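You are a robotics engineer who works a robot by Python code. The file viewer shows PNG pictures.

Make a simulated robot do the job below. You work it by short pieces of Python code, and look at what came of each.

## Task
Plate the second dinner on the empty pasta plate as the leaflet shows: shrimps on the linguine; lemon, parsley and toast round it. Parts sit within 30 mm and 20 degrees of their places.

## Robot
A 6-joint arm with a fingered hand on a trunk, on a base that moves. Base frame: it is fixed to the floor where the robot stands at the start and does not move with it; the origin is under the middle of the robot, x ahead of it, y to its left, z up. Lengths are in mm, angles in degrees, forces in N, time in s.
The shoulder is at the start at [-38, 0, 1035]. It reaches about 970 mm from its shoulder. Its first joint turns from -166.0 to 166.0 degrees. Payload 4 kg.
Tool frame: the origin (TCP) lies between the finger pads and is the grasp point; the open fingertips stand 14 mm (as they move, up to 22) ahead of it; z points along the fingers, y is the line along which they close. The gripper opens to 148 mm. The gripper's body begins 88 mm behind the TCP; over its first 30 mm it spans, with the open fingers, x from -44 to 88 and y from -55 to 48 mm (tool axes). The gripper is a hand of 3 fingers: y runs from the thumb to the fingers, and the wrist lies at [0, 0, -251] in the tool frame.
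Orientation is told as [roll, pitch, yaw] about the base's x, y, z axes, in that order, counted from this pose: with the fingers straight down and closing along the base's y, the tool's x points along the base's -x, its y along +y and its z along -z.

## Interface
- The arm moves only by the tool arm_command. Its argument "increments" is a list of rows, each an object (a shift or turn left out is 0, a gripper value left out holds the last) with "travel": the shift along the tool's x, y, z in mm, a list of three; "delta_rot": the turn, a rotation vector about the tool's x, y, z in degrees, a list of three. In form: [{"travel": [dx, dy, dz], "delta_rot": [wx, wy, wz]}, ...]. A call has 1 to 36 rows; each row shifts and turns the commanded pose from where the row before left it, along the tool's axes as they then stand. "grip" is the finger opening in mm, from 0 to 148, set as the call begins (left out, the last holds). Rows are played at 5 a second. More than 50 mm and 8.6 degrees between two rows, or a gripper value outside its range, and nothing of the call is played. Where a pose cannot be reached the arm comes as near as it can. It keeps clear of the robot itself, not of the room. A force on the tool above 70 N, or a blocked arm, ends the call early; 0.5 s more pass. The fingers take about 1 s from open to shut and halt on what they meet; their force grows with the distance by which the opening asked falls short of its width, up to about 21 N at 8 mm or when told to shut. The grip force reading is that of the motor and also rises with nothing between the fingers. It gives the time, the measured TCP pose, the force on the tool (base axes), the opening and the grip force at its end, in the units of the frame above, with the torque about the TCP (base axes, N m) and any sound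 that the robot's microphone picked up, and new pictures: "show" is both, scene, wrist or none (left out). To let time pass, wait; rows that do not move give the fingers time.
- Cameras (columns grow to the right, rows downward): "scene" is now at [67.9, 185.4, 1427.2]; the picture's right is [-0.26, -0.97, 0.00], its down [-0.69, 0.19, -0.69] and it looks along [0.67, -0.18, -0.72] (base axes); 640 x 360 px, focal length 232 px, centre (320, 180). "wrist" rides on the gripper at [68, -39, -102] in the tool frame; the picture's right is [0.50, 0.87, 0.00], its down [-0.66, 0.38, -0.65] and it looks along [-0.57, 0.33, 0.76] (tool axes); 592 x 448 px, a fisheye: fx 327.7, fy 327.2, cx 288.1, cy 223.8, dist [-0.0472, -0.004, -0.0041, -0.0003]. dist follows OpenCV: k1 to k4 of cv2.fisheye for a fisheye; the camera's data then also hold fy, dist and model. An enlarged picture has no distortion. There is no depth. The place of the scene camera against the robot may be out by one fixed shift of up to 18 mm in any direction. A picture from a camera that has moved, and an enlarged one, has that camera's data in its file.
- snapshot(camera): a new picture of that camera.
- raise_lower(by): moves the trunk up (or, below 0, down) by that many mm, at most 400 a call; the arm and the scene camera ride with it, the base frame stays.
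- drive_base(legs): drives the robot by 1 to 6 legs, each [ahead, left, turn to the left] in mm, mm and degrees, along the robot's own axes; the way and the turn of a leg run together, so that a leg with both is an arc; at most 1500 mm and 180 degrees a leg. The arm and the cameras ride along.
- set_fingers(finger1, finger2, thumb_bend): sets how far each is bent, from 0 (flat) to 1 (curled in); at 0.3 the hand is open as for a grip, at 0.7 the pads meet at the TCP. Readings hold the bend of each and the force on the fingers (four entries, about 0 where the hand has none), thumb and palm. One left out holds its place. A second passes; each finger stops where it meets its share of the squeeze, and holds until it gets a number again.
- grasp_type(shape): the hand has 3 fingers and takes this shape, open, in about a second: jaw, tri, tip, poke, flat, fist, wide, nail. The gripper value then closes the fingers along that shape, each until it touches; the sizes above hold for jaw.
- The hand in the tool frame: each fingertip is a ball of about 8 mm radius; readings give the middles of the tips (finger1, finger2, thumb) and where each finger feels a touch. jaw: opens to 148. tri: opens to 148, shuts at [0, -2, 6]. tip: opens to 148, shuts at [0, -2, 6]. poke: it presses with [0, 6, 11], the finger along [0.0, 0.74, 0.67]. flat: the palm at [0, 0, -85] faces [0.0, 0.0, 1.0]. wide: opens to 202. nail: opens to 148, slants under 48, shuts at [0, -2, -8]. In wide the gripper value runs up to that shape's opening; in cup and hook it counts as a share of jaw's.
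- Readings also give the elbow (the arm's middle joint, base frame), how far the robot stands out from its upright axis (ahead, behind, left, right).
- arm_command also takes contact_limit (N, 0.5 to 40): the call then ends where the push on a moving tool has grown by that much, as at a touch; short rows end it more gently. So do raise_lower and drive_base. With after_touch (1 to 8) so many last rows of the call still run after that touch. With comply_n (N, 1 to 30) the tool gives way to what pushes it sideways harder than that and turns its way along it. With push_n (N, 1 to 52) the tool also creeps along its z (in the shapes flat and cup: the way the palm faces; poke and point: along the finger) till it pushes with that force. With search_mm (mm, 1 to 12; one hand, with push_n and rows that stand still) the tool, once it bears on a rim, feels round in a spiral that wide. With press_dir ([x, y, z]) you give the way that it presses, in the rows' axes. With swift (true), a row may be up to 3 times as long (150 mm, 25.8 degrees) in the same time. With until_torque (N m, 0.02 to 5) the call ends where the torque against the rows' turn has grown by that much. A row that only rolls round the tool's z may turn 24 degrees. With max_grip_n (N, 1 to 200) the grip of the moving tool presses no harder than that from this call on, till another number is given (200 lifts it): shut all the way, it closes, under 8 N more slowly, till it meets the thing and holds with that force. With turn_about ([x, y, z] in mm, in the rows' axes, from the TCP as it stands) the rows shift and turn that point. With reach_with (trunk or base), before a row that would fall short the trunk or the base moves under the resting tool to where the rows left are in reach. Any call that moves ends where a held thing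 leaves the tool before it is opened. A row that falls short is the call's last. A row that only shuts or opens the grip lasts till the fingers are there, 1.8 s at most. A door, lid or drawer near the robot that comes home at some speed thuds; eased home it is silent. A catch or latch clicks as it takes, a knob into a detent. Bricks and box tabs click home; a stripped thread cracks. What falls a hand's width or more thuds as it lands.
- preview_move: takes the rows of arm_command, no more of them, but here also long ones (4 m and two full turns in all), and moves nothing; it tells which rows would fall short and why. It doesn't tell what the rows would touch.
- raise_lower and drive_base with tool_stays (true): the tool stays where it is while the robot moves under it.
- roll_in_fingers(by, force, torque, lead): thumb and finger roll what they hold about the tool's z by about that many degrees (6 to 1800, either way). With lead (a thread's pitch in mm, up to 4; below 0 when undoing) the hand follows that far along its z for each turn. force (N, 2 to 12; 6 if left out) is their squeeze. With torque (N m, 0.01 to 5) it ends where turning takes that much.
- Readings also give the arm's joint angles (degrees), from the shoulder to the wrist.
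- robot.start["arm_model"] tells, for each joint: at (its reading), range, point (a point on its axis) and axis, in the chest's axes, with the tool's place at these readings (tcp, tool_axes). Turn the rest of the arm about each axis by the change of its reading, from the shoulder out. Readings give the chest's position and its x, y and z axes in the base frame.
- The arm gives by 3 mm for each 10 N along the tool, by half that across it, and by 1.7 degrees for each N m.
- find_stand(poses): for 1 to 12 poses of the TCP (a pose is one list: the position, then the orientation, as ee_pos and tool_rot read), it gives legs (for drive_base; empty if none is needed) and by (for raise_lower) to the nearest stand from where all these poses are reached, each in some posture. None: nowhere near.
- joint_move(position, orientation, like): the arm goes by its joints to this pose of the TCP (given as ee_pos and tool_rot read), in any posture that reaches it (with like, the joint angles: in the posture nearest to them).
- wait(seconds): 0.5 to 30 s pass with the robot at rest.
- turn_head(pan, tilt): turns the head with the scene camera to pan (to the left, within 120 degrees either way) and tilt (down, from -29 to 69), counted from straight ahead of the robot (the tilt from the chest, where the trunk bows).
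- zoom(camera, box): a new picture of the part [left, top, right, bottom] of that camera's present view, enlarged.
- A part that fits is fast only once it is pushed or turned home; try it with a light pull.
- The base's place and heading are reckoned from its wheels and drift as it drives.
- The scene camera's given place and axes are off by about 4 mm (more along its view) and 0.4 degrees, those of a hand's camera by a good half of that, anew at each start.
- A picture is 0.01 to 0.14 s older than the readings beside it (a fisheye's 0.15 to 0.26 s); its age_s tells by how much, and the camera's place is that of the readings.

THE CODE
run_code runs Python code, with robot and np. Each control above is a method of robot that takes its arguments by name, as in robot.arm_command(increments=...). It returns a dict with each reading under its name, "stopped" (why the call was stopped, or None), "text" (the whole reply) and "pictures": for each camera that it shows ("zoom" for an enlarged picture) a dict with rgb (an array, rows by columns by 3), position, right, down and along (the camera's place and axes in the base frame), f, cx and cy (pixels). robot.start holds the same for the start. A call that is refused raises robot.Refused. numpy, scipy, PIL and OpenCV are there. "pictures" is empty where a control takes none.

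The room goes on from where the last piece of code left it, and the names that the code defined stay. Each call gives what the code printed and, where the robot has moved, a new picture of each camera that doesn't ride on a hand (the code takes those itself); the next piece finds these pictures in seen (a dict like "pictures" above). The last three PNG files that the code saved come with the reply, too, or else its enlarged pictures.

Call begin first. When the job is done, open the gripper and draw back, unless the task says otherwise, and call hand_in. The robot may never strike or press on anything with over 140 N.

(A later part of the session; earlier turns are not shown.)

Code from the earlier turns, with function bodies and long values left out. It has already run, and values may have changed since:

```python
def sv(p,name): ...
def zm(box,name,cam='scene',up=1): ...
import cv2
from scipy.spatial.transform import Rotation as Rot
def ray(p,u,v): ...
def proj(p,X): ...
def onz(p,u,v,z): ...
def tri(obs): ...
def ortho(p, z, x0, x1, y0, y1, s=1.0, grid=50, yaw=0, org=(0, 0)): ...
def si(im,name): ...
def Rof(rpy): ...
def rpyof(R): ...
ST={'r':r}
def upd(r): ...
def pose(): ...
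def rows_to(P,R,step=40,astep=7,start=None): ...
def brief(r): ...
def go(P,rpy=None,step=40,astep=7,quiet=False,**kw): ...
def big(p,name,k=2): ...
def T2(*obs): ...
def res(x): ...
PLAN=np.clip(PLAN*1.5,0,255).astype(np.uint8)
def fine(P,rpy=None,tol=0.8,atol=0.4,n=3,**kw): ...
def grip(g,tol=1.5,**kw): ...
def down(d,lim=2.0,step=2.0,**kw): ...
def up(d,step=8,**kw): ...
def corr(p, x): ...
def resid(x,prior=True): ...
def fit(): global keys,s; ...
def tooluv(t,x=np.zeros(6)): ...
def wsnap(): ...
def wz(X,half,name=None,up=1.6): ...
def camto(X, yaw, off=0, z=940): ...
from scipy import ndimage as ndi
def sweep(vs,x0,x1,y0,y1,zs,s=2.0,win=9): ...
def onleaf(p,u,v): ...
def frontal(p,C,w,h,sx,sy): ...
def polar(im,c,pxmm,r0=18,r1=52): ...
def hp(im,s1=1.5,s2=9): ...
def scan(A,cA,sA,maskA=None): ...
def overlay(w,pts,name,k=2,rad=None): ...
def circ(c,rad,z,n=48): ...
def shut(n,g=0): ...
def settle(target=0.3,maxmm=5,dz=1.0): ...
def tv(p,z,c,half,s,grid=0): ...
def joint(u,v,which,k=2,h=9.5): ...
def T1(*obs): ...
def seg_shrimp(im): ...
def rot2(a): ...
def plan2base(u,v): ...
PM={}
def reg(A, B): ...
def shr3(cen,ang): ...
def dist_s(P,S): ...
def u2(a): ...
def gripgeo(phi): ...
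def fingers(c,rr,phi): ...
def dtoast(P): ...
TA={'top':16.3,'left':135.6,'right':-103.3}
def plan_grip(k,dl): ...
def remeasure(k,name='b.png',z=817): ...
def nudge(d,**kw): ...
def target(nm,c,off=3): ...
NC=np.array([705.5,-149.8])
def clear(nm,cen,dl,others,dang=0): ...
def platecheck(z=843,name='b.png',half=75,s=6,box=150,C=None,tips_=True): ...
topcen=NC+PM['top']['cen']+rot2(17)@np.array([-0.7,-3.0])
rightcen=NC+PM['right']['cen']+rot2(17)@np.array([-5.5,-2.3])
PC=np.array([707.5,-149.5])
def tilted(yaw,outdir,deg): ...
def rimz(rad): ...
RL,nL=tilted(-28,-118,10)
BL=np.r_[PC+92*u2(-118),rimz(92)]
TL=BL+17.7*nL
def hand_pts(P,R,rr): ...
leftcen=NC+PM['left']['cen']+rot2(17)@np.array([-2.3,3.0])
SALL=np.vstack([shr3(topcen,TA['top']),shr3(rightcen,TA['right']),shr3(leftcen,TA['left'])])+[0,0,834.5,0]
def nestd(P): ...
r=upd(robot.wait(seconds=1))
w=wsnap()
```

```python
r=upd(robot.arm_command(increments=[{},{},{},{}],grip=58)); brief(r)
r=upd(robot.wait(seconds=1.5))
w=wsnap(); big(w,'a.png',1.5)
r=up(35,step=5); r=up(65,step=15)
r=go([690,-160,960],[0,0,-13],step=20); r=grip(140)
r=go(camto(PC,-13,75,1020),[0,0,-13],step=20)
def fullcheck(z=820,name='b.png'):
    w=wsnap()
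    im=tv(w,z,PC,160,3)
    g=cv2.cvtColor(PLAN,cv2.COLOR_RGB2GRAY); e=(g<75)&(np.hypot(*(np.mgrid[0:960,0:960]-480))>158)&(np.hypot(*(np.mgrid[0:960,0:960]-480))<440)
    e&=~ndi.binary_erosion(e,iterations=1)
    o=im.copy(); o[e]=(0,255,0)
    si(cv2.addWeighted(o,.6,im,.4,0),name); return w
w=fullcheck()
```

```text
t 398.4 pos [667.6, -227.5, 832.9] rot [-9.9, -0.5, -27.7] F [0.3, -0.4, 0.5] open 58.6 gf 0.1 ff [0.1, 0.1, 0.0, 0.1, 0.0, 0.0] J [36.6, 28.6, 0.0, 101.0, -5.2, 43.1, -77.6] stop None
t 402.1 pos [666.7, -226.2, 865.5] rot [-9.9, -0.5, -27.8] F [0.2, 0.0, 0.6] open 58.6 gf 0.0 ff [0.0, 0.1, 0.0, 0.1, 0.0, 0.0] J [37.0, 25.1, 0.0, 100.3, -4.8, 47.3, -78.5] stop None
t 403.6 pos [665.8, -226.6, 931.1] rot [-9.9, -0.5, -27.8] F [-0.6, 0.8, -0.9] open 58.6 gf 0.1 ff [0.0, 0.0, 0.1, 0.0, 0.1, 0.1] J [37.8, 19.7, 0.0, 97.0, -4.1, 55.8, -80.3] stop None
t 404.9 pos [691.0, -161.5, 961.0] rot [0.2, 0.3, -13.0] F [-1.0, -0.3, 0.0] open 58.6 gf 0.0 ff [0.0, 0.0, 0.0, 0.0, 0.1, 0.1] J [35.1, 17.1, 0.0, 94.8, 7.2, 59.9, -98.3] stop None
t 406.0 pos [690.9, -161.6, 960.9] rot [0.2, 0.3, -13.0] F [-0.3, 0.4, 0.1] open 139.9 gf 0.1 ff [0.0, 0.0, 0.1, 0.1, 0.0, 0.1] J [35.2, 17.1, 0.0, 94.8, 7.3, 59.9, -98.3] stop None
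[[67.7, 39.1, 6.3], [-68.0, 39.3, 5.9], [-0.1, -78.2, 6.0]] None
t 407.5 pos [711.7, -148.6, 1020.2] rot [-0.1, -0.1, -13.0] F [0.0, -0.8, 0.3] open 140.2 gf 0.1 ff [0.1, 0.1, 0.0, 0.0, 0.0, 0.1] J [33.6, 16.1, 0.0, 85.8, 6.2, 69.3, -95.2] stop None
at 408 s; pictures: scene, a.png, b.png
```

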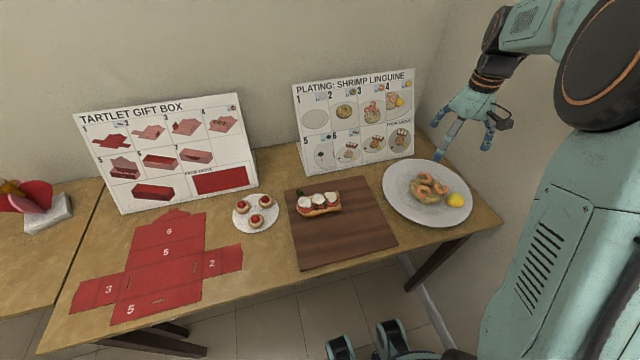

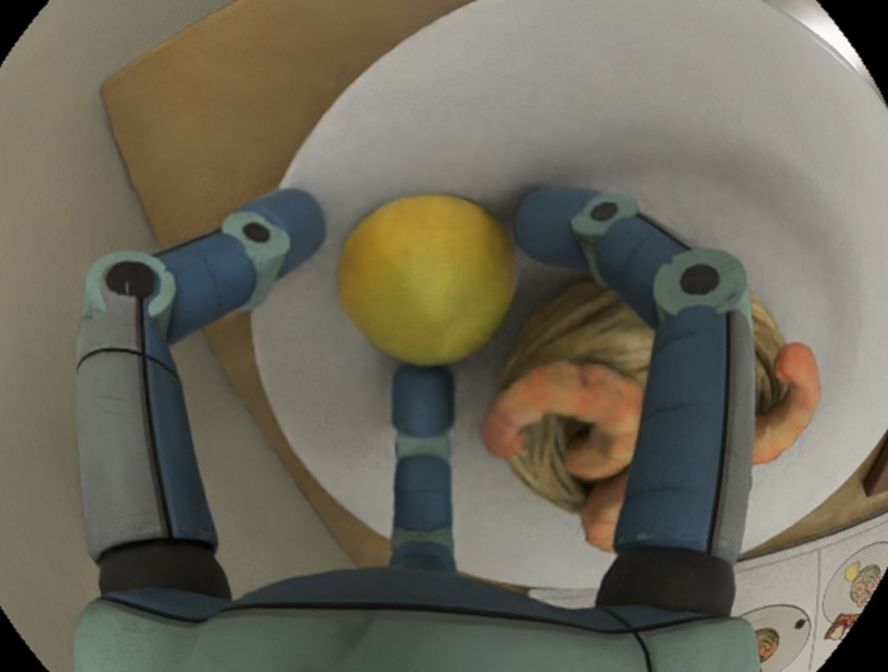

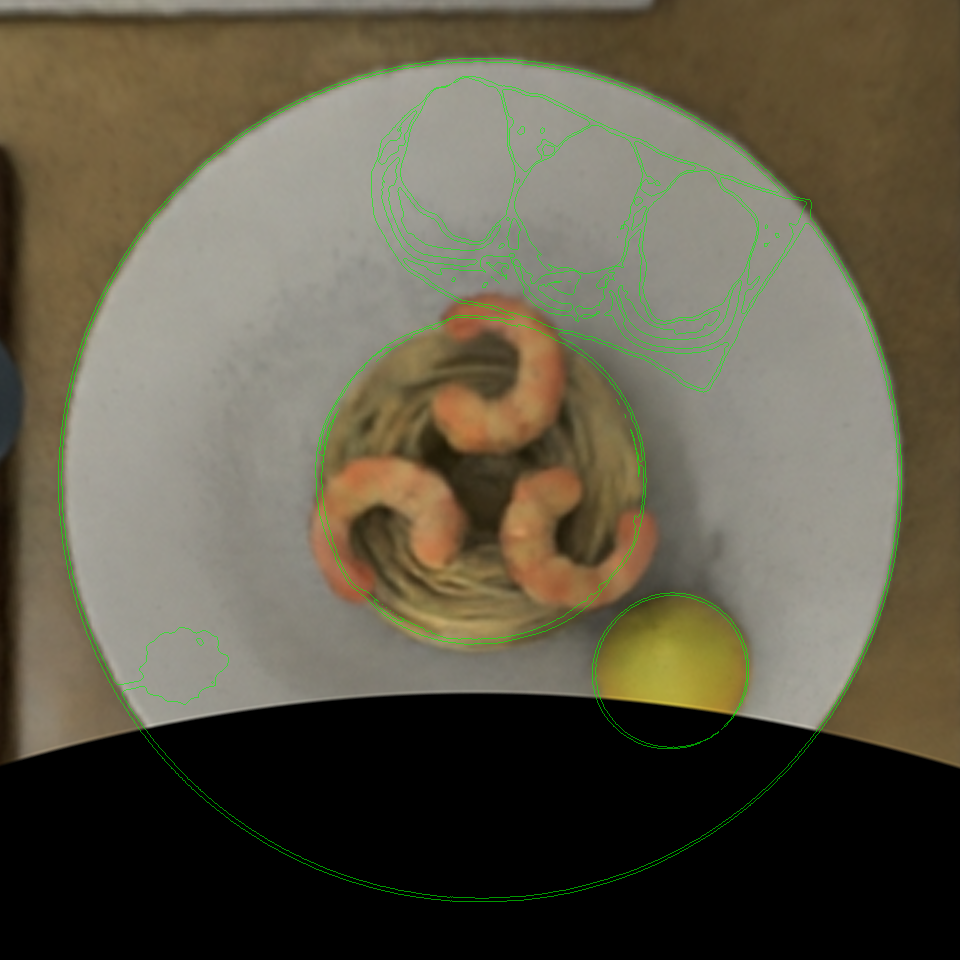

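```python
PVs=[]
r=go([660,100,960],[0,0,-13],step=35)
for yaw,off,z in [(-13,40,915),(-100,60,905),(70,70,905)]:
    P=camto([680,260],yaw,off,z)
    r=go(P,[0,0,yaw],step=30); PVs.append(wz([680,258,816],45))
si(np.hstack([cv2.resize(q['rgb'],(450,450)) for q in PVs]),'a.png')
si(np.hstack([ortho(q,817,650,710,228,288,7.5,grid=10) for q in PVs]),'b.png')
si(cv2.resize(PLAN[590:740,90:260],None,fx=4,fy=4,interpolation=cv2.INTER_CUBIC),'c.png')
```

```text
t 410.0 pos [660.1, 98.9, 960.2] rot [-0.2, -0.1, -13.0] F [-0.2, -0.5, -0.2] open 140.2 gf 0.2 ff [0.1, 0.0, 0.0, 0.0, 0.0, 0.0] J [1.9, 10.8, 0.0, 102.0, 0.1, 56.5, -61.9] stop None
t 411.9 pos [719.0, 275.1, 916.5] rot [0.2, 0.1, -13.0] F [0.6, 0.7, 0.5] open 140.2 gf 0.0 ff [0.0, 0.1, 0.0, 0.0, 0.0, 0.1] J [-13.4, 31.4, 0.0, 75.2, -2.5, 63.2, -45.6] stop None
t 414.8 pos [687.0, 240.1, 904.5] rot [0.0, 0.1, -100.1] F [0.2, 0.2, 0.0] open 140.2 gf 0.0 ff [0.0, 0.0, 0.1, 0.0, 0.0, 0.0] J [-12.0, 25.3, 0.0, 88.4, -2.5, 56.0, 40.4] stop None
t 420.3 pos [677.5, 269.8, 904.2] rot [0.2, 0.2, 70.2] F [0.2, 0.5, 0.6] open 140.2 gf 0.1 ff [0.1, 0.0, 0.1, 0.0, 0.1, 0.1] J [-15.3, 26.7, 0.0, 86.1, -3.4, 57.2, -126.2] stop None
at 420 s; pictures: scene, a.png, b.png, c.png
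```

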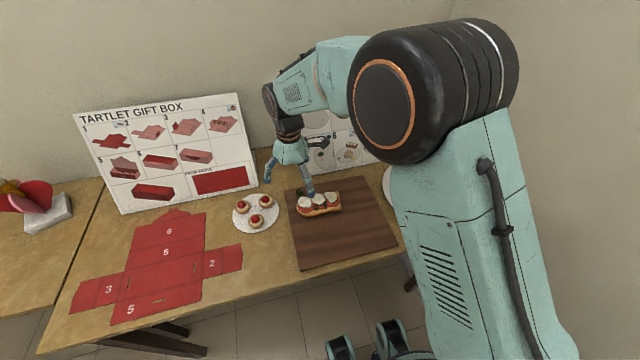

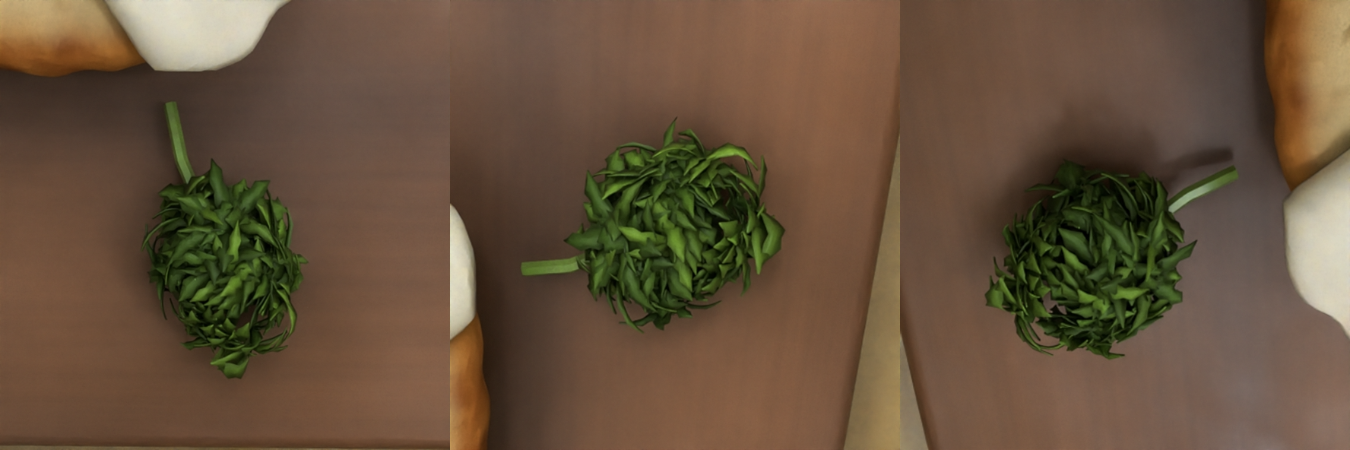

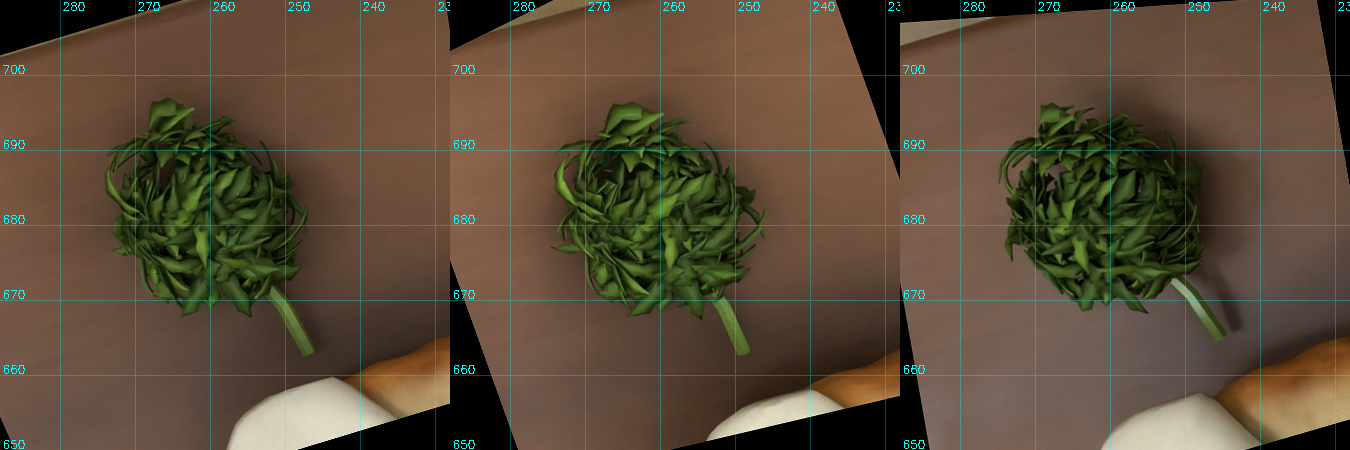

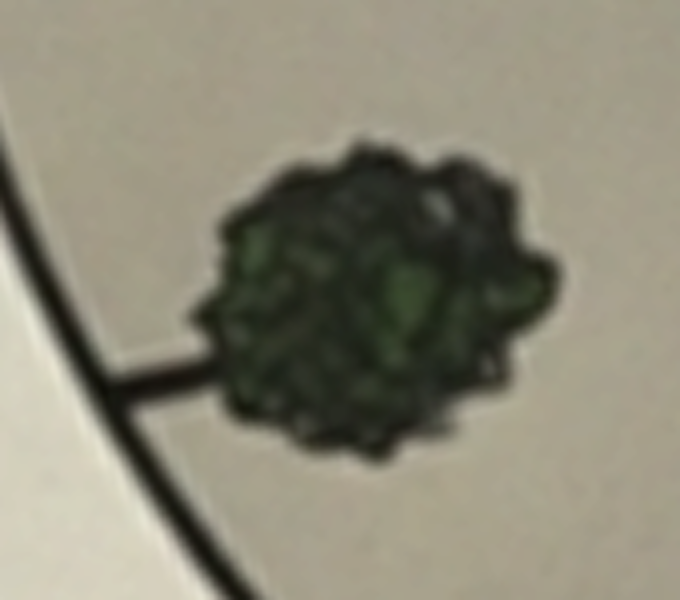

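```python
D,Q=sweep(PVs,660,702,240,280,np.arange(806,835,.5),s=6,win=13)
vv,uu=np.mgrid[0:D.shape[0],0:D.shape[1]]; X=702-(vv+.5)/6; Y=280-(uu+.5)/6
rr=np.hypot(X-681.5,Y-260.5)
for a in range(0,16,3):
    m=(rr>=a)&(rr<a+3)&(Q>0.15)
    if m.sum()>5: print(a,m.sum(),np.percentile(D[m],[20,50,80]))
r=go([675,255,910],[0,0,-8],step=20); r=grip(38)
r=fine([681.5,260.5,866],[0,0,-8],step=10)
def look(c,z,name='b.png',half=45,s=9,box=110):
    q=wz([c[0],c[1],z],box)
    im=ortho(q,z,c[0]-half,c[0]+half,c[1]-half,c[1]+half,s,grid=10)
    p,R=pose()
    for t in ST['r']['fingertips']:
        X=p+R@np.array(t); cv2.circle(im,(int((c[1]+half-X[1])*s),int((c[0]+half-X[0])*s)),int(9.5*s),(255,255,0),1)
    si(im,name); return q
w=wsnap(); big(w,'a.png',1.5); q=look((681.5,260.5),817.5)
```

```text
0 1018 [824.5 825.  829. ]
3 2790 [813.  823.  824.5]
6 4509 [815.5 822.  823.5]
9 6086 [813.  819.5 822. ]
12 3890 [813.5 816.5 820.5]
15 2712 [808.5 811.5 816. ]
t 423.2 pos [676.2, 255.6, 911.1] rot [-0.1, -0.4, -8.1] F [0.0, -0.5, -0.5] open 140.2 gf 0.1 ff [0.0, 0.0, 0.1, 0.0, 0.0, 0.0] J [-14.2, 24.6, 0.0, 88.7, -3.5, 56.3, -48.9] stop None
t 425.7 pos [676.2, 255.6, 911.0] rot [-0.1, -0.4, -8.0] F [0.7, 0.4, 1.1] open 37.1 gf 0.1 ff [0.0, 0.0, 0.0, 0.0, 0.0, 0.0] J [-14.2, 24.6, 0.0, 88.7, -3.5, 56.3, -49.0] stop None
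[[21.2, 11.9, 5.4], [-20.9, 11.8, 5.0], [0.0, -26.9, 5.6]] None
t 428.9 pos [681.7, 261.5, 865.0] rot [0.0, 0.0, -8.0] F [0.4, -0.1, -0.6] open 38.5 gf 0.2 ff [0.1, 0.0, 0.0, 0.0, 0.0, 0.1] J [-14.1, 29.1, 0.0, 88.7, -3.2, 51.7, -49.1] stop None
at 429 s; pictures: scene, a.png, b.png
```

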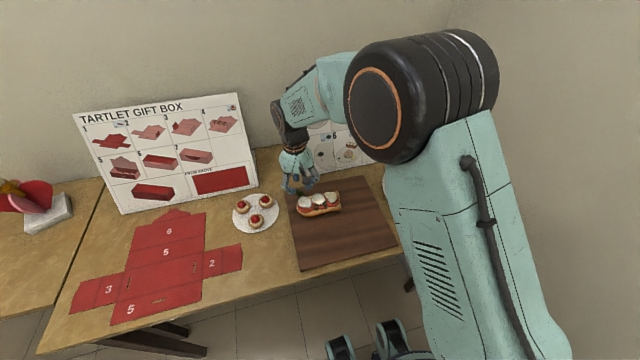

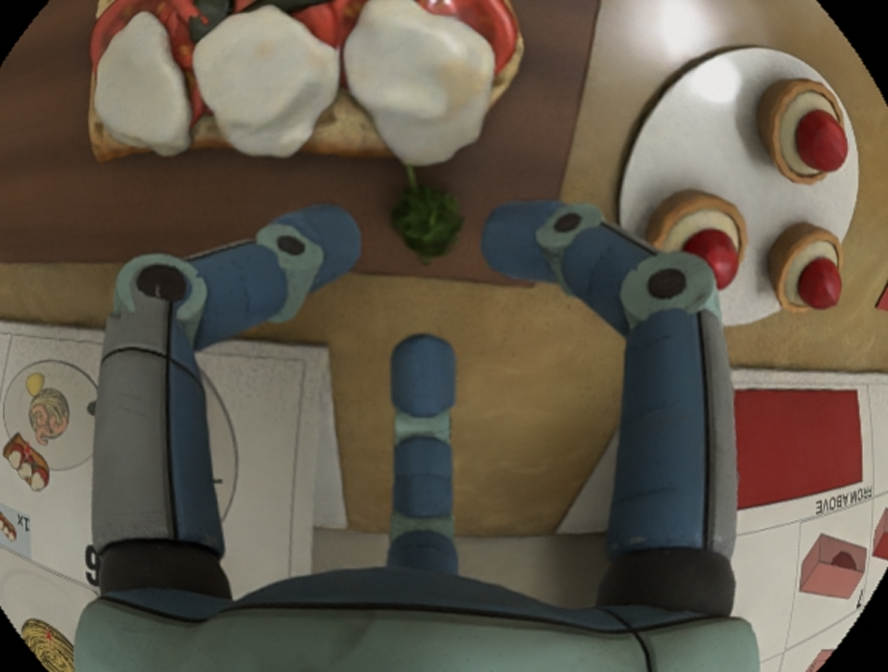

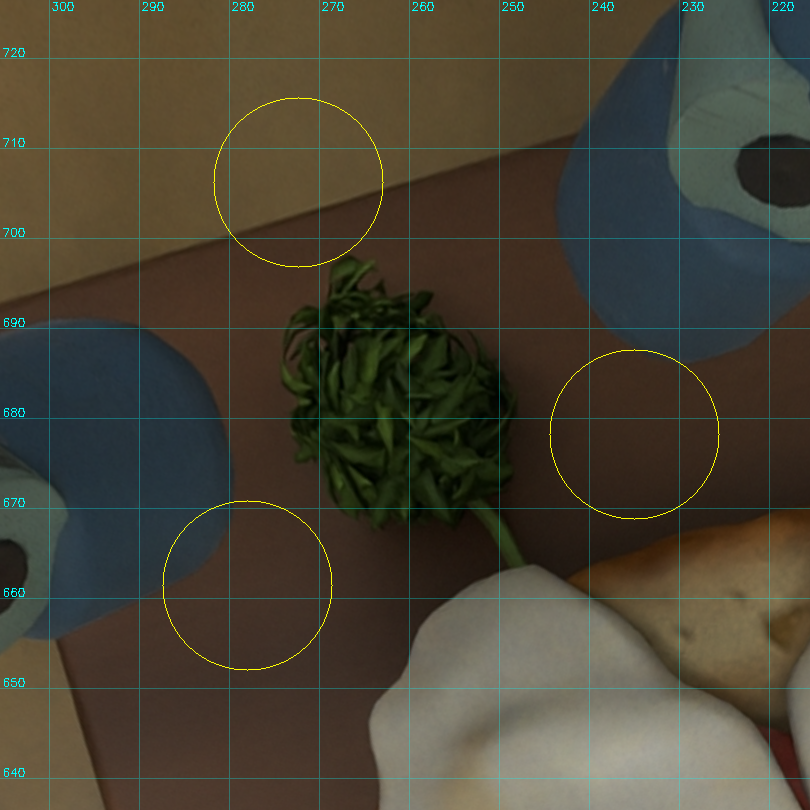

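```python
r=go([683.5,262.5,846],[0,0,-8],step=4,contact_limit=2.2)
if not r['stopped']:
    r=down(24,lim=2.2,step=1.2); print(r['fingertips'],r.get('touch'))
w=wsnap(); big(w,'a.png',1.5); q=look((681.5,260.5),818); brief(ST['r']); print(ST['r'].get('touch'))
```

```text
t 430.8 pos [681.2, 260.9, 847.5] rot [0.0, 0.0, -8.0] F [-0.8, 0.6, 0.1] open 38.5 gf 0.1 ff [0.1, 0.1, 0.0, 0.0, 0.0, 0.1] J [-14.0, 30.7, 0.0, 89.2, -3.3, 49.7, -49.1] stop None
t 435.2 pos [682.7, 261.6, 827.0] rot [0.0, 0.0, -8.0] F [-0.1, -0.1, 0.9] open 38.4 gf 0.1 ff [0.0, 0.4, 0.0, 0.0, 0.3, 0.1] J [-13.9, 32.6, 0.0, 89.6, -3.4, 47.4, -49.0] stop stopped in row 20: the force on the tool changed by as much as was asked; the commanded pose now lies on the row's line, as far along as the tool got
[[22.5, 13.5, 5.6], [-22.7, 14.1, 6.5], [-0.1, -26.8, 7.0]] [None, [-21.9, 11.8, 14.5], None]
t 435.8 pos [682.7, 261.6, 827.0] rot [0.0, 0.0, -8.0] F [0.1, 0.1, 1.4] open 38.4 gf 0.1 ff [0.0, 0.2, 0.0, 0.0, 0.3, 0.0] J [-13.9, 32.6, 0.0, 89.6, -3.4, 47.4, -49.0] stop None
None
at 436 s; pictures: scene, a.png, b.png
```

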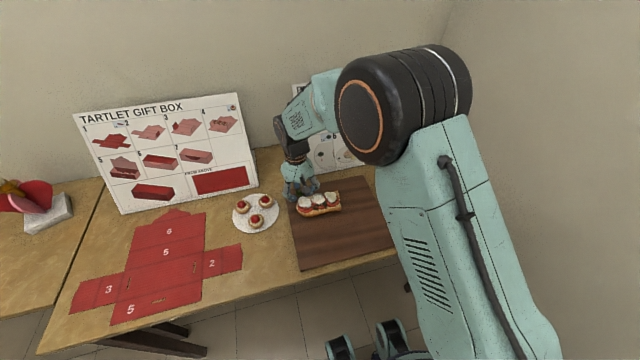

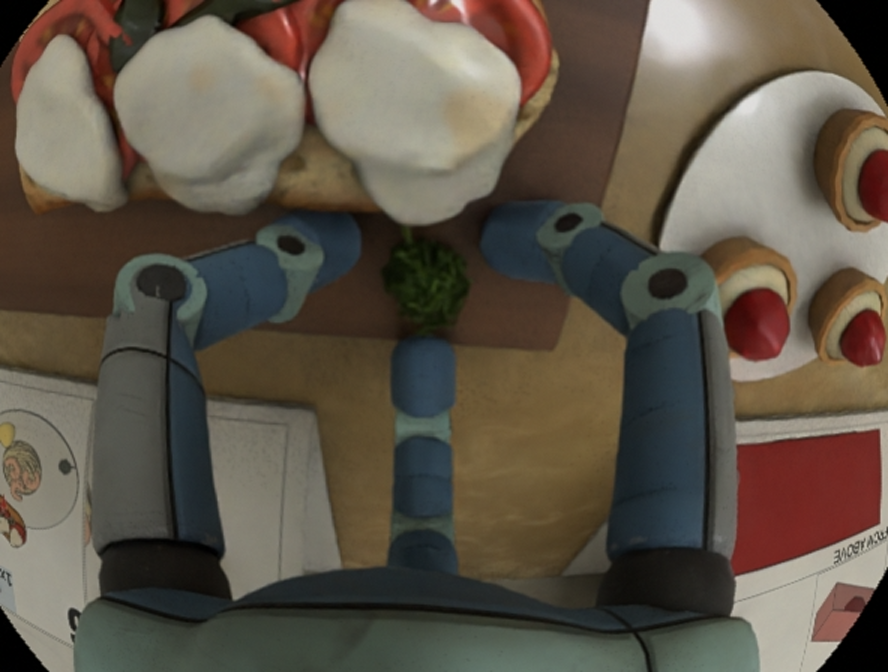

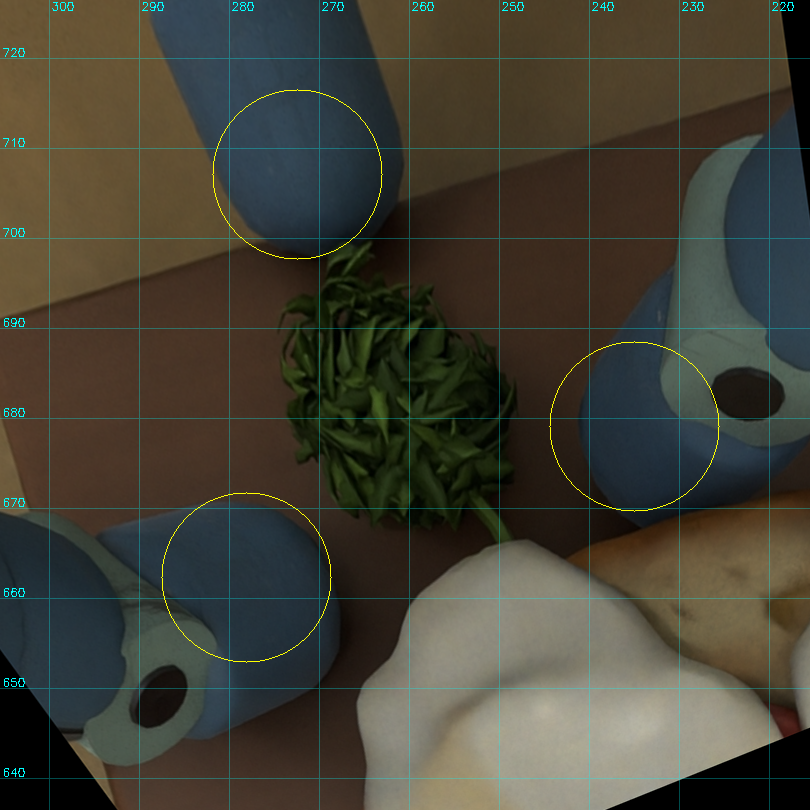

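```python
r=nudge([0.8,0.5,0.8])
r=shut(3)
w=wsnap(); big(w,'b.png',1.5); brief(ST['r'])
r=up(6,step=1.5); r=upd(robot.wait(seconds=2)); print(r['mean force'],r['finger forces'],r['opening'],r.get('touch'))
w=wsnap(); big(w,'a.png',1.5); p,R=pose(); q=look(p[:2],p[2]-9,name='c.png')
```

```text
t 436.4 pos [682.7, 261.6, 827.0] rot [0.0, 0.0, -8.0] F [-1.1, 0.0, -0.3] open 38.4 gf 0.2 ff [0.0, 0.3, 0.0, 0.0, 0.1, 0.1] J [-13.9, 32.6, 0.0, 89.6, -3.4, 47.4, -49.0] stop None
   437.1 24.2 3.2 [1.5, 2.2, 0.0, 0.1, 3.0, 0.0] [-0.7, -0.4, 1.8] None
[[19.2, 10.7, 7.1], [-19.2, 11.4, 7.1], [0.2, -21.5, 6.8]] [[14.2, 9.1, 9.3], [-15.2, 9.0, 11.0], [-0.1, -17.3, 9.9]]
t 437.6 pos [682.4, 262.0, 828.4] rot [0.0, 0.0, -8.0] F [0.1, 0.2, 1.5] open 27.7 gf 3.0 ff [2.3, 2.9, 0.1, 0.1, 2.3, 0.0] J [-13.9, 32.6, 0.0, 89.6, -3.4, 47.4, -49.0] stop None
t 438.7 pos [681.5, 261.7, 833.9] rot [0.1, 0.0, -8.0] F [0.2, 0.4, 0.3] open 27.6 gf 2.9 ff [2.2, 2.1, 0.0, 0.0, 2.1, 0.0] J [-13.9, 32.0, 0.0, 89.5, -3.4, 48.0, -49.1] stop None
[0.12, 0.05, 0.12] [2.2, 2.2, 0.0, 0.1, 2.2, 0.0] 27.6 [[14.0, 8.8, 8.8], [-13.0, 8.3, 8.4], [-0.3, -14.2, 8.3]]
at 441 s; pictures: scene, b.png, a.png, c.png
```

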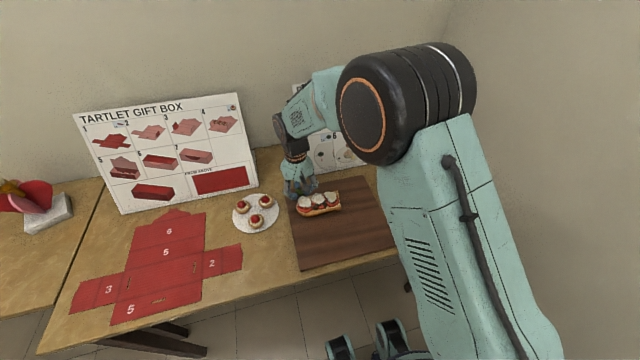

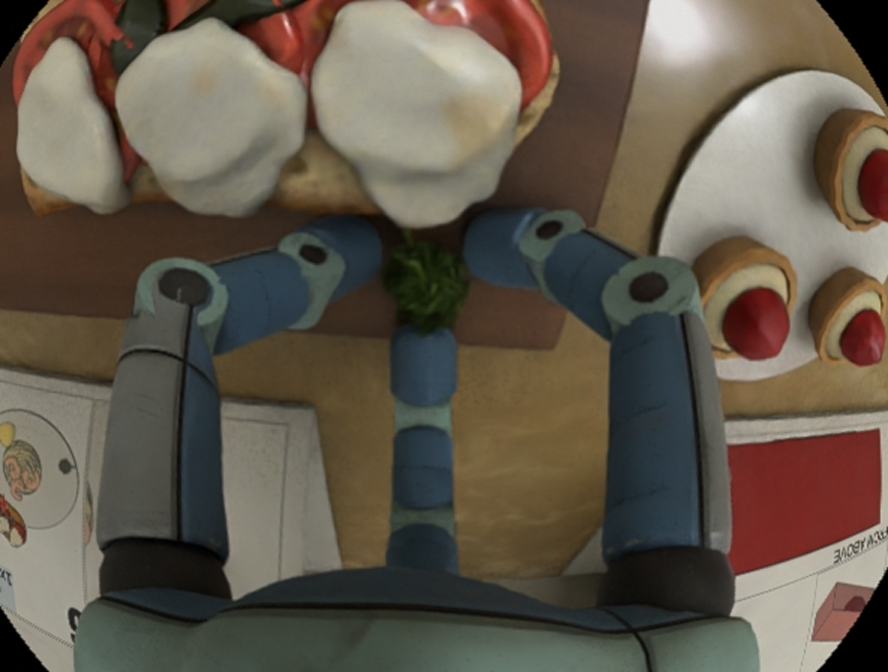

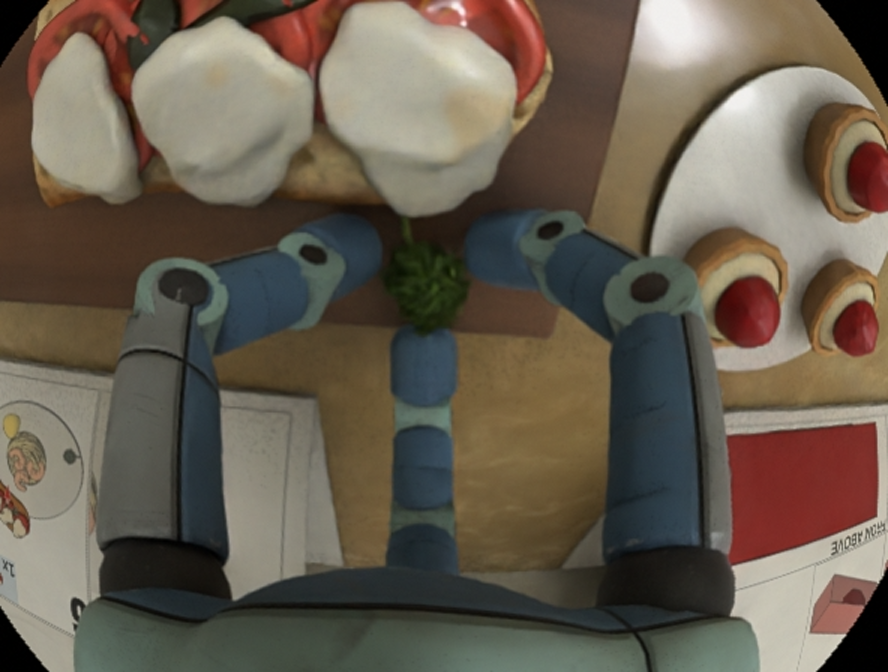

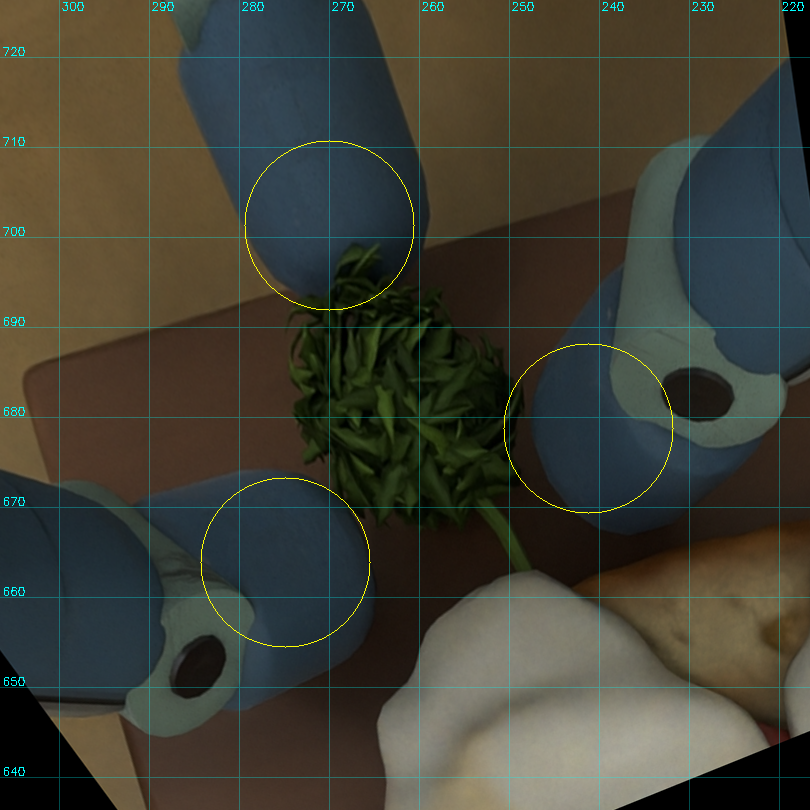

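```python
p,R=pose()
r=go(p+[4,1,20],step=4); r=up(40,step=8)
bp=plan2base(184,665); radp=np.linalg.norm(bp); dirp=np.degrees(np.arctan2(bp[1],bp[0])); print(bp,radp,dirp)
RPs,nP=tilted(-8-85.9,dirp,10)
BP=np.r_[PC+bp*(radp-1)/radp,rimz(radp-1)]; TP=BP+16.7*nP; print(TP)
r=go([620,80,895],[0,0,-50],step=15,astep=6)
r=go(TP+[0,0,55],RPs,step=15,astep=6)
r=fine(TP+[0,0,22],RPs,step=6)
w=wsnap(); overlay(w,[circ(PC,140,821,90),circ(BP[:2],13,BP[2]+6,20)],'a.png')
H=hand_pts(TP,RPs,28); print((dist_s(H,SALL)[0]-10.5).reshape(3,-1).min(1),(nestd(H)-10.5).reshape(3,-1).min(1))
```

```text
t 442.8 pos [686.5, 263.3, 854.2] rot [0.0, 0.0, -8.0] F [0.2, -0.2, 0.5] open 28.1 gf 3.5 ff [1.8, 2.2, 0.1, 0.0, 1.9, 0.0] J [-14.0, 30.9, 0.0, 87.7, -3.2, 51.0, -49.2] stop None
t 444.3 pos [686.7, 262.9, 893.7] rot [0.1, 0.0, -8.0] F [0.0, 0.3, 0.0] open 28.1 gf 2.8 ff [1.7, 2.1, 0.0, 0.0, 1.9, 0.1] J [-14.1, 27.5, 0.0, 86.5, -3.1, 55.6, -49.3] stop None
[-87.8  76.3] 116.35243396203144 139.0053832080835
[622.6 -75.7 834. ]
t 447.3 pos [619.0, 79.9, 897.2] rot [-0.1, 0.1, -50.2] F [0.6, -0.6, 0.6] open 28.6 gf 3.0 ff [2.1, 2.0, 0.0, 0.0, 1.8, 0.0] J [3.3, 10.5, 0.0, 115.3, 0.9, 43.7, -26.6] stop None
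t 449.9 pos [622.8, -74.1, 886.6] rot [-8.2, 5.7, -94.3] F [0.5, -0.4, -0.2] open 28.4 gf 2.6 ff [1.9, 1.8, 0.0, 0.0, 1.6, 0.1] J [27.9, 16.6, 0.0, 109.8, 12.1, 53.8, -14.9] stop None
t 453.1 pos [622.6, -75.5, 856.2] rot [-8.2, 5.7, -94.3] F [-0.5, 1.0, 0.3] open 28.4 gf 3.2 ff [1.9, 1.8, 0.0, 0.1, 1.9, 0.0] J [27.8, 19.5, 0.0, 111.0, 12.6, 49.6, -15.9] stop None
[52.3  1.7 66.3] [53.8  9.9 69.8]
at 454 s; pictures: scene, a.png
```

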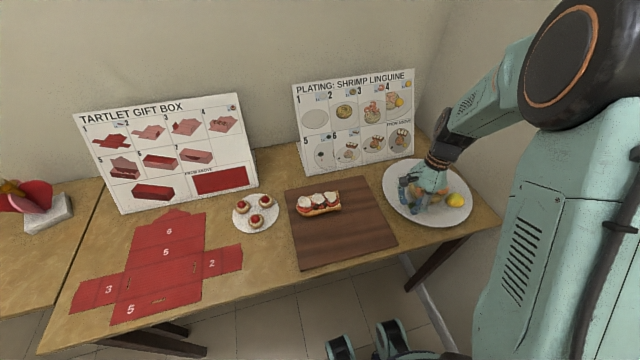

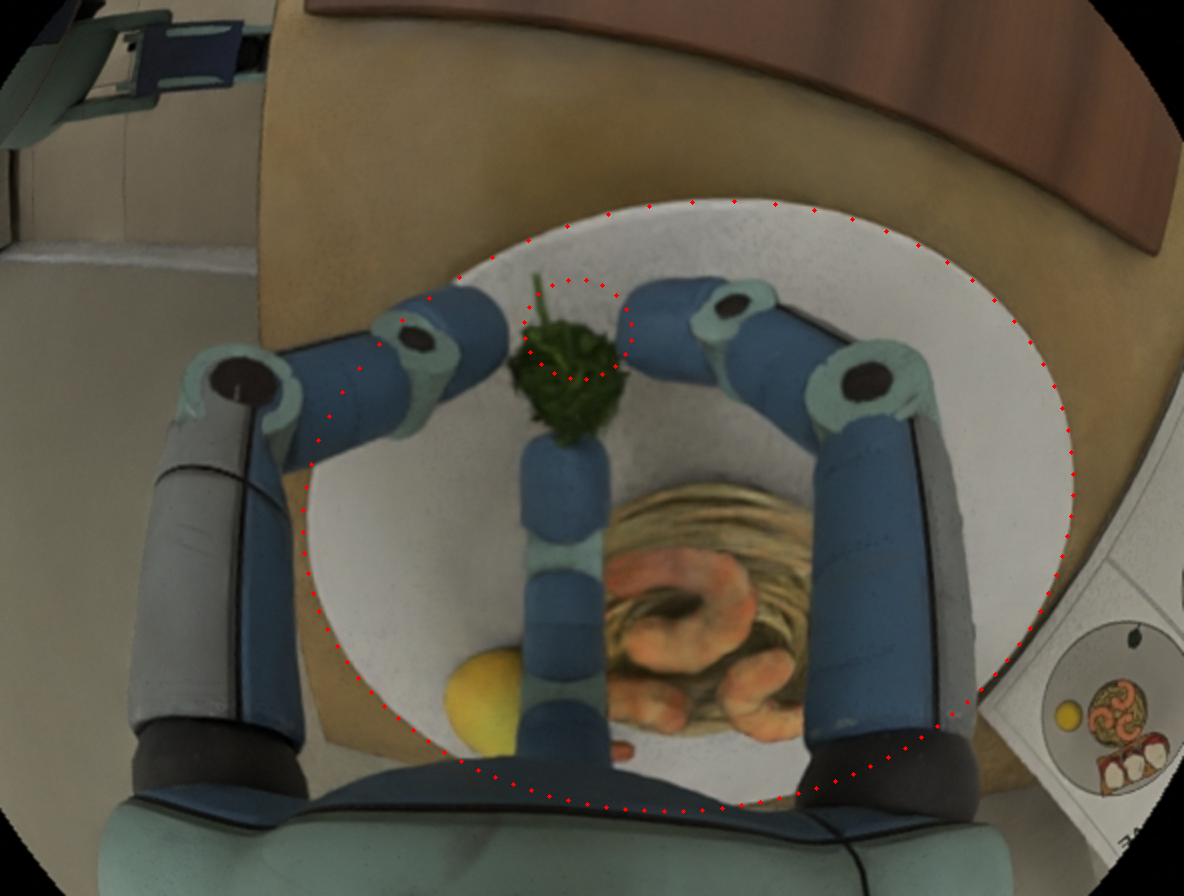

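```python
RPs,nP=tilted(-8-85.9,dirp,4)
TP=BP+16.7*nP+[0,0,1]
H=hand_pts(TP,RPs,27); print((dist_s(H,SALL)[0]-10.5).reshape(3,-1).min(1),(nestd(H)-10.5).reshape(3,-1).min(1))
r=go(TP+[0,0,20],RPs,step=3,astep=3)
r=go(TP+[0,0,8],RPs,step=3,contact_limit=2.2)
if not r['stopped']: r=down(15,lim=2.0,step=1.0)
r=upd(robot.wait(seconds=1)); print(r['ee_pos'],r['mean force'],r['torque'],r['finger forces'],r['opening'],r.get('touch'))
w=wsnap(); overlay(w,[circ(PC,140,821,90)],'a.png')
```

```text
[52.8  7.  67. ] [54.6 15.  70.3]
t 454.5 pos [620.0, -73.8, 854.8] rot [-2.8, 2.6, -94.3] F [0.2, -0.3, 0.2] open 28.6 gf 2.8 ff [2.0, 1.8, 0.1, 0.0, 1.7, 0.1] J [26.2, 16.4, 0.0, 116.3, 10.7, 41.4, -12.9] stop None
t 455.7 pos [621.2, -73.9, 845.3] rot [-3.3, 2.5, -93.9] F [-1.3, 0.2, 0.3] open 28.4 gf 3.0 ff [1.9, 1.9, 0.0, 0.0, 1.5, 0.1] J [26.0, 18.0, 0.0, 115.8, 10.7, 40.7, -13.3] stop None
t 458.7 pos [622.8, -74.0, 835.4] rot [-3.3, 2.5, -93.9] F [1.0, 0.7, 0.6] open 28.4 gf 3.2 ff [2.3, 2.0, 0.0, 0.0, 1.9, 0.0] J [26.0, 19.1, 0.0, 116.1, 11.0, 39.3, -13.6] stop stopped in row 13: the force on the tool changed by as much as was asked; the commanded pose now lies on the row's line, as far along as the tool got
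[622.8, -74.0, 835.4] [0.5, -0.1, 0.55] [-0.03, 0.03, 0.03] [2.2, 1.8, 0.1, 0.0, 1.9, 0.0] 28.7 [[13.6, 8.0, 7.6], [-12.8, 9.3, 8.3], [0.7, -14.6, 9.1]]
at 460 s; pictures: scene, a.png
```

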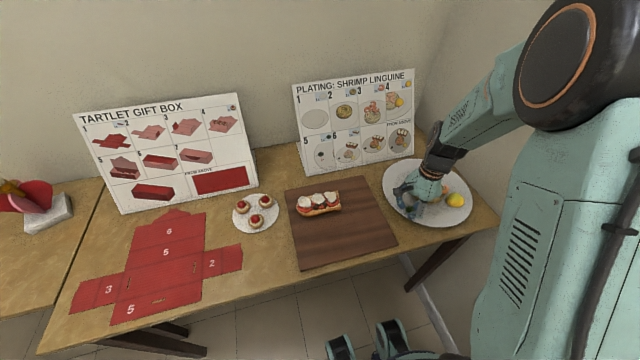

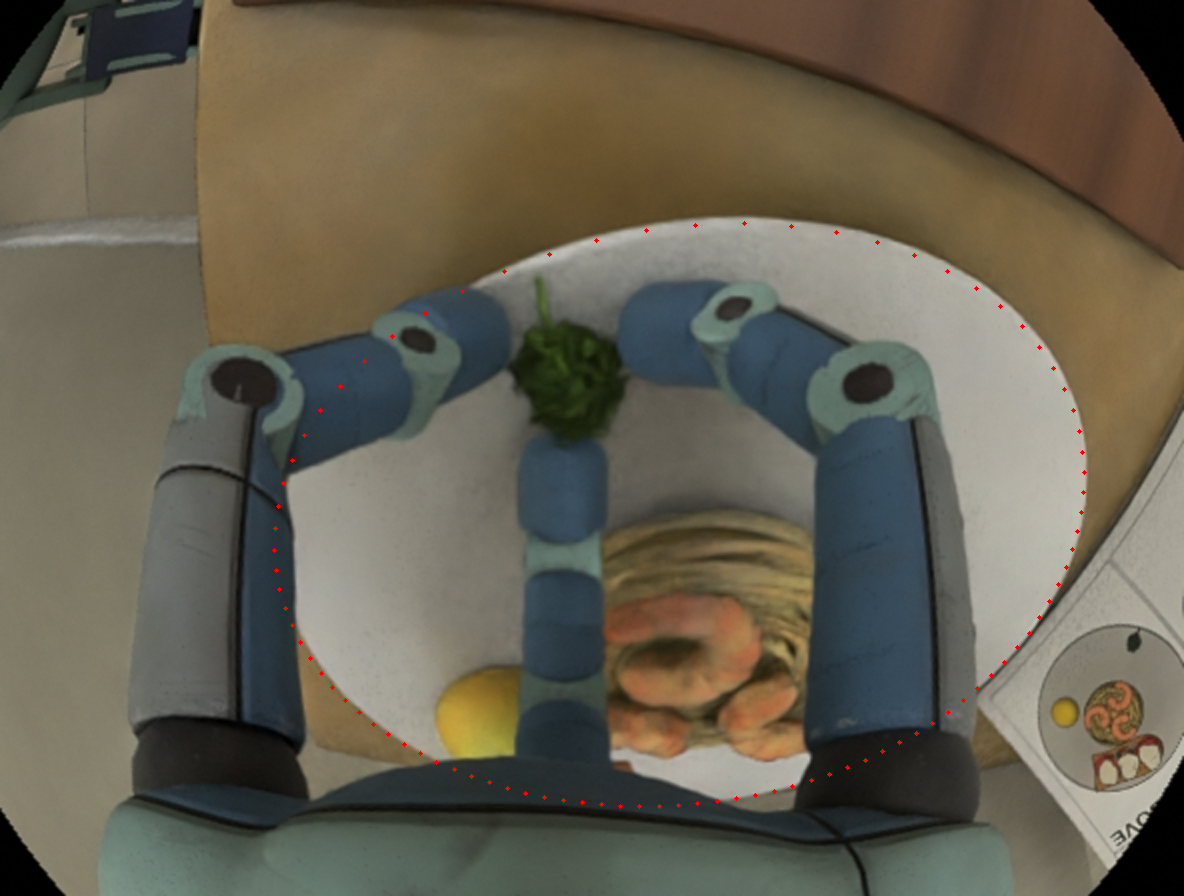

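```python
r=upd(robot.arm_command(increments=[{},{},{},{}],grip=37)); brief(r)
r=upd(robot.wait(seconds=1.0))
w=wsnap(); big(w,'a.png',1.5)
r=up(20,step=4); r=up(75,step=15)
r=go([640,-120,980],[0,0,-13],step=20); r=grip(148)
r=go(camto(PC,-13,120,1030),[0,0,-13],step=20)
w=fullcheck()
q=wz([620,-73,823],40); im=tv(q,823,PC+bp,32,12); 
si(np.hstack([im,cv2.resize(PLAN[665-96:665+96,184-96:184+96],(768,768),interpolation=cv2.INTER_CUBIC)]),'c.png')
```

```text
t 461.7 pos [622.8, -74.0, 835.8] rot [-3.3, 2.5, -93.9] F [0.1, 0.3, 1.6] open 34.9 gf 0.1 ff [0.1, 0.0, 0.0, 0.0, 1.6, 0.1] J [26.0, 19.1, 0.0, 116.1, 11.0, 39.3, -13.6] stop None
t 464.5 pos [623.4, -74.0, 854.6] rot [-3.3, 2.5, -93.9] F [0.5, -0.2, -0.6] open 37.4 gf 0.0 ff [0.0, 0.0, 0.0, 0.0, 0.0, 0.1] J [26.1, 17.0, 0.0, 115.4, 10.4, 42.1, -13.0] stop None
t 465.9 pos [622.4, -74.2, 928.9] rot [-3.2, 2.5, -93.9] F [-0.3, 0.2, -0.7] open 37.4 gf 0.2 ff [0.0, 0.0, 0.1, 0.0, 0.0, 0.0] J [26.9, 9.3, 0.0, 112.1, 8.8, 52.9, -11.4] stop None
t 468.7 pos [641.5, -118.9, 979.4] rot [0.0, -0.1, -13.0] F [-0.4, 0.0, 0.2] open 37.4 gf 0.0 ff [0.1, 0.1, 0.0, 0.0, 0.1, 0.0] J [32.0, 7.2, 0.0, 106.0, 6.6, 57.8, -95.1] stop None
t 469.9 pos [641.5, -118.8, 979.4] rot [0.0, -0.1, -13.2] F [0.8, 0.0, -0.4] open 147.9 gf 0.1 ff [0.0, 0.0, 0.1, 0.0, 0.0, 0.0] J [32.0, 7.2, 0.0, 106.0, 6.6, 57.8, -94.9] stop None
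[[71.0, 41.2, 6.4], [-70.7, 41.3, 6.5], [0.1, -83.3, 5.2]] None
t 471.2 pos [668.8, -163.2, 1031.1] rot [0.0, 0.3, -12.5] F [0.6, 0.0, 0.6] open 147.9 gf 0.1 ff [0.0, 0.0, 0.1, 0.0, 0.0, 0.0] J [36.9, 10.5, 0.0, 93.0, 6.8, 68.5, -99.3] stop None
at 472 s; pictures: scene, a.png, b.png, c.png
```

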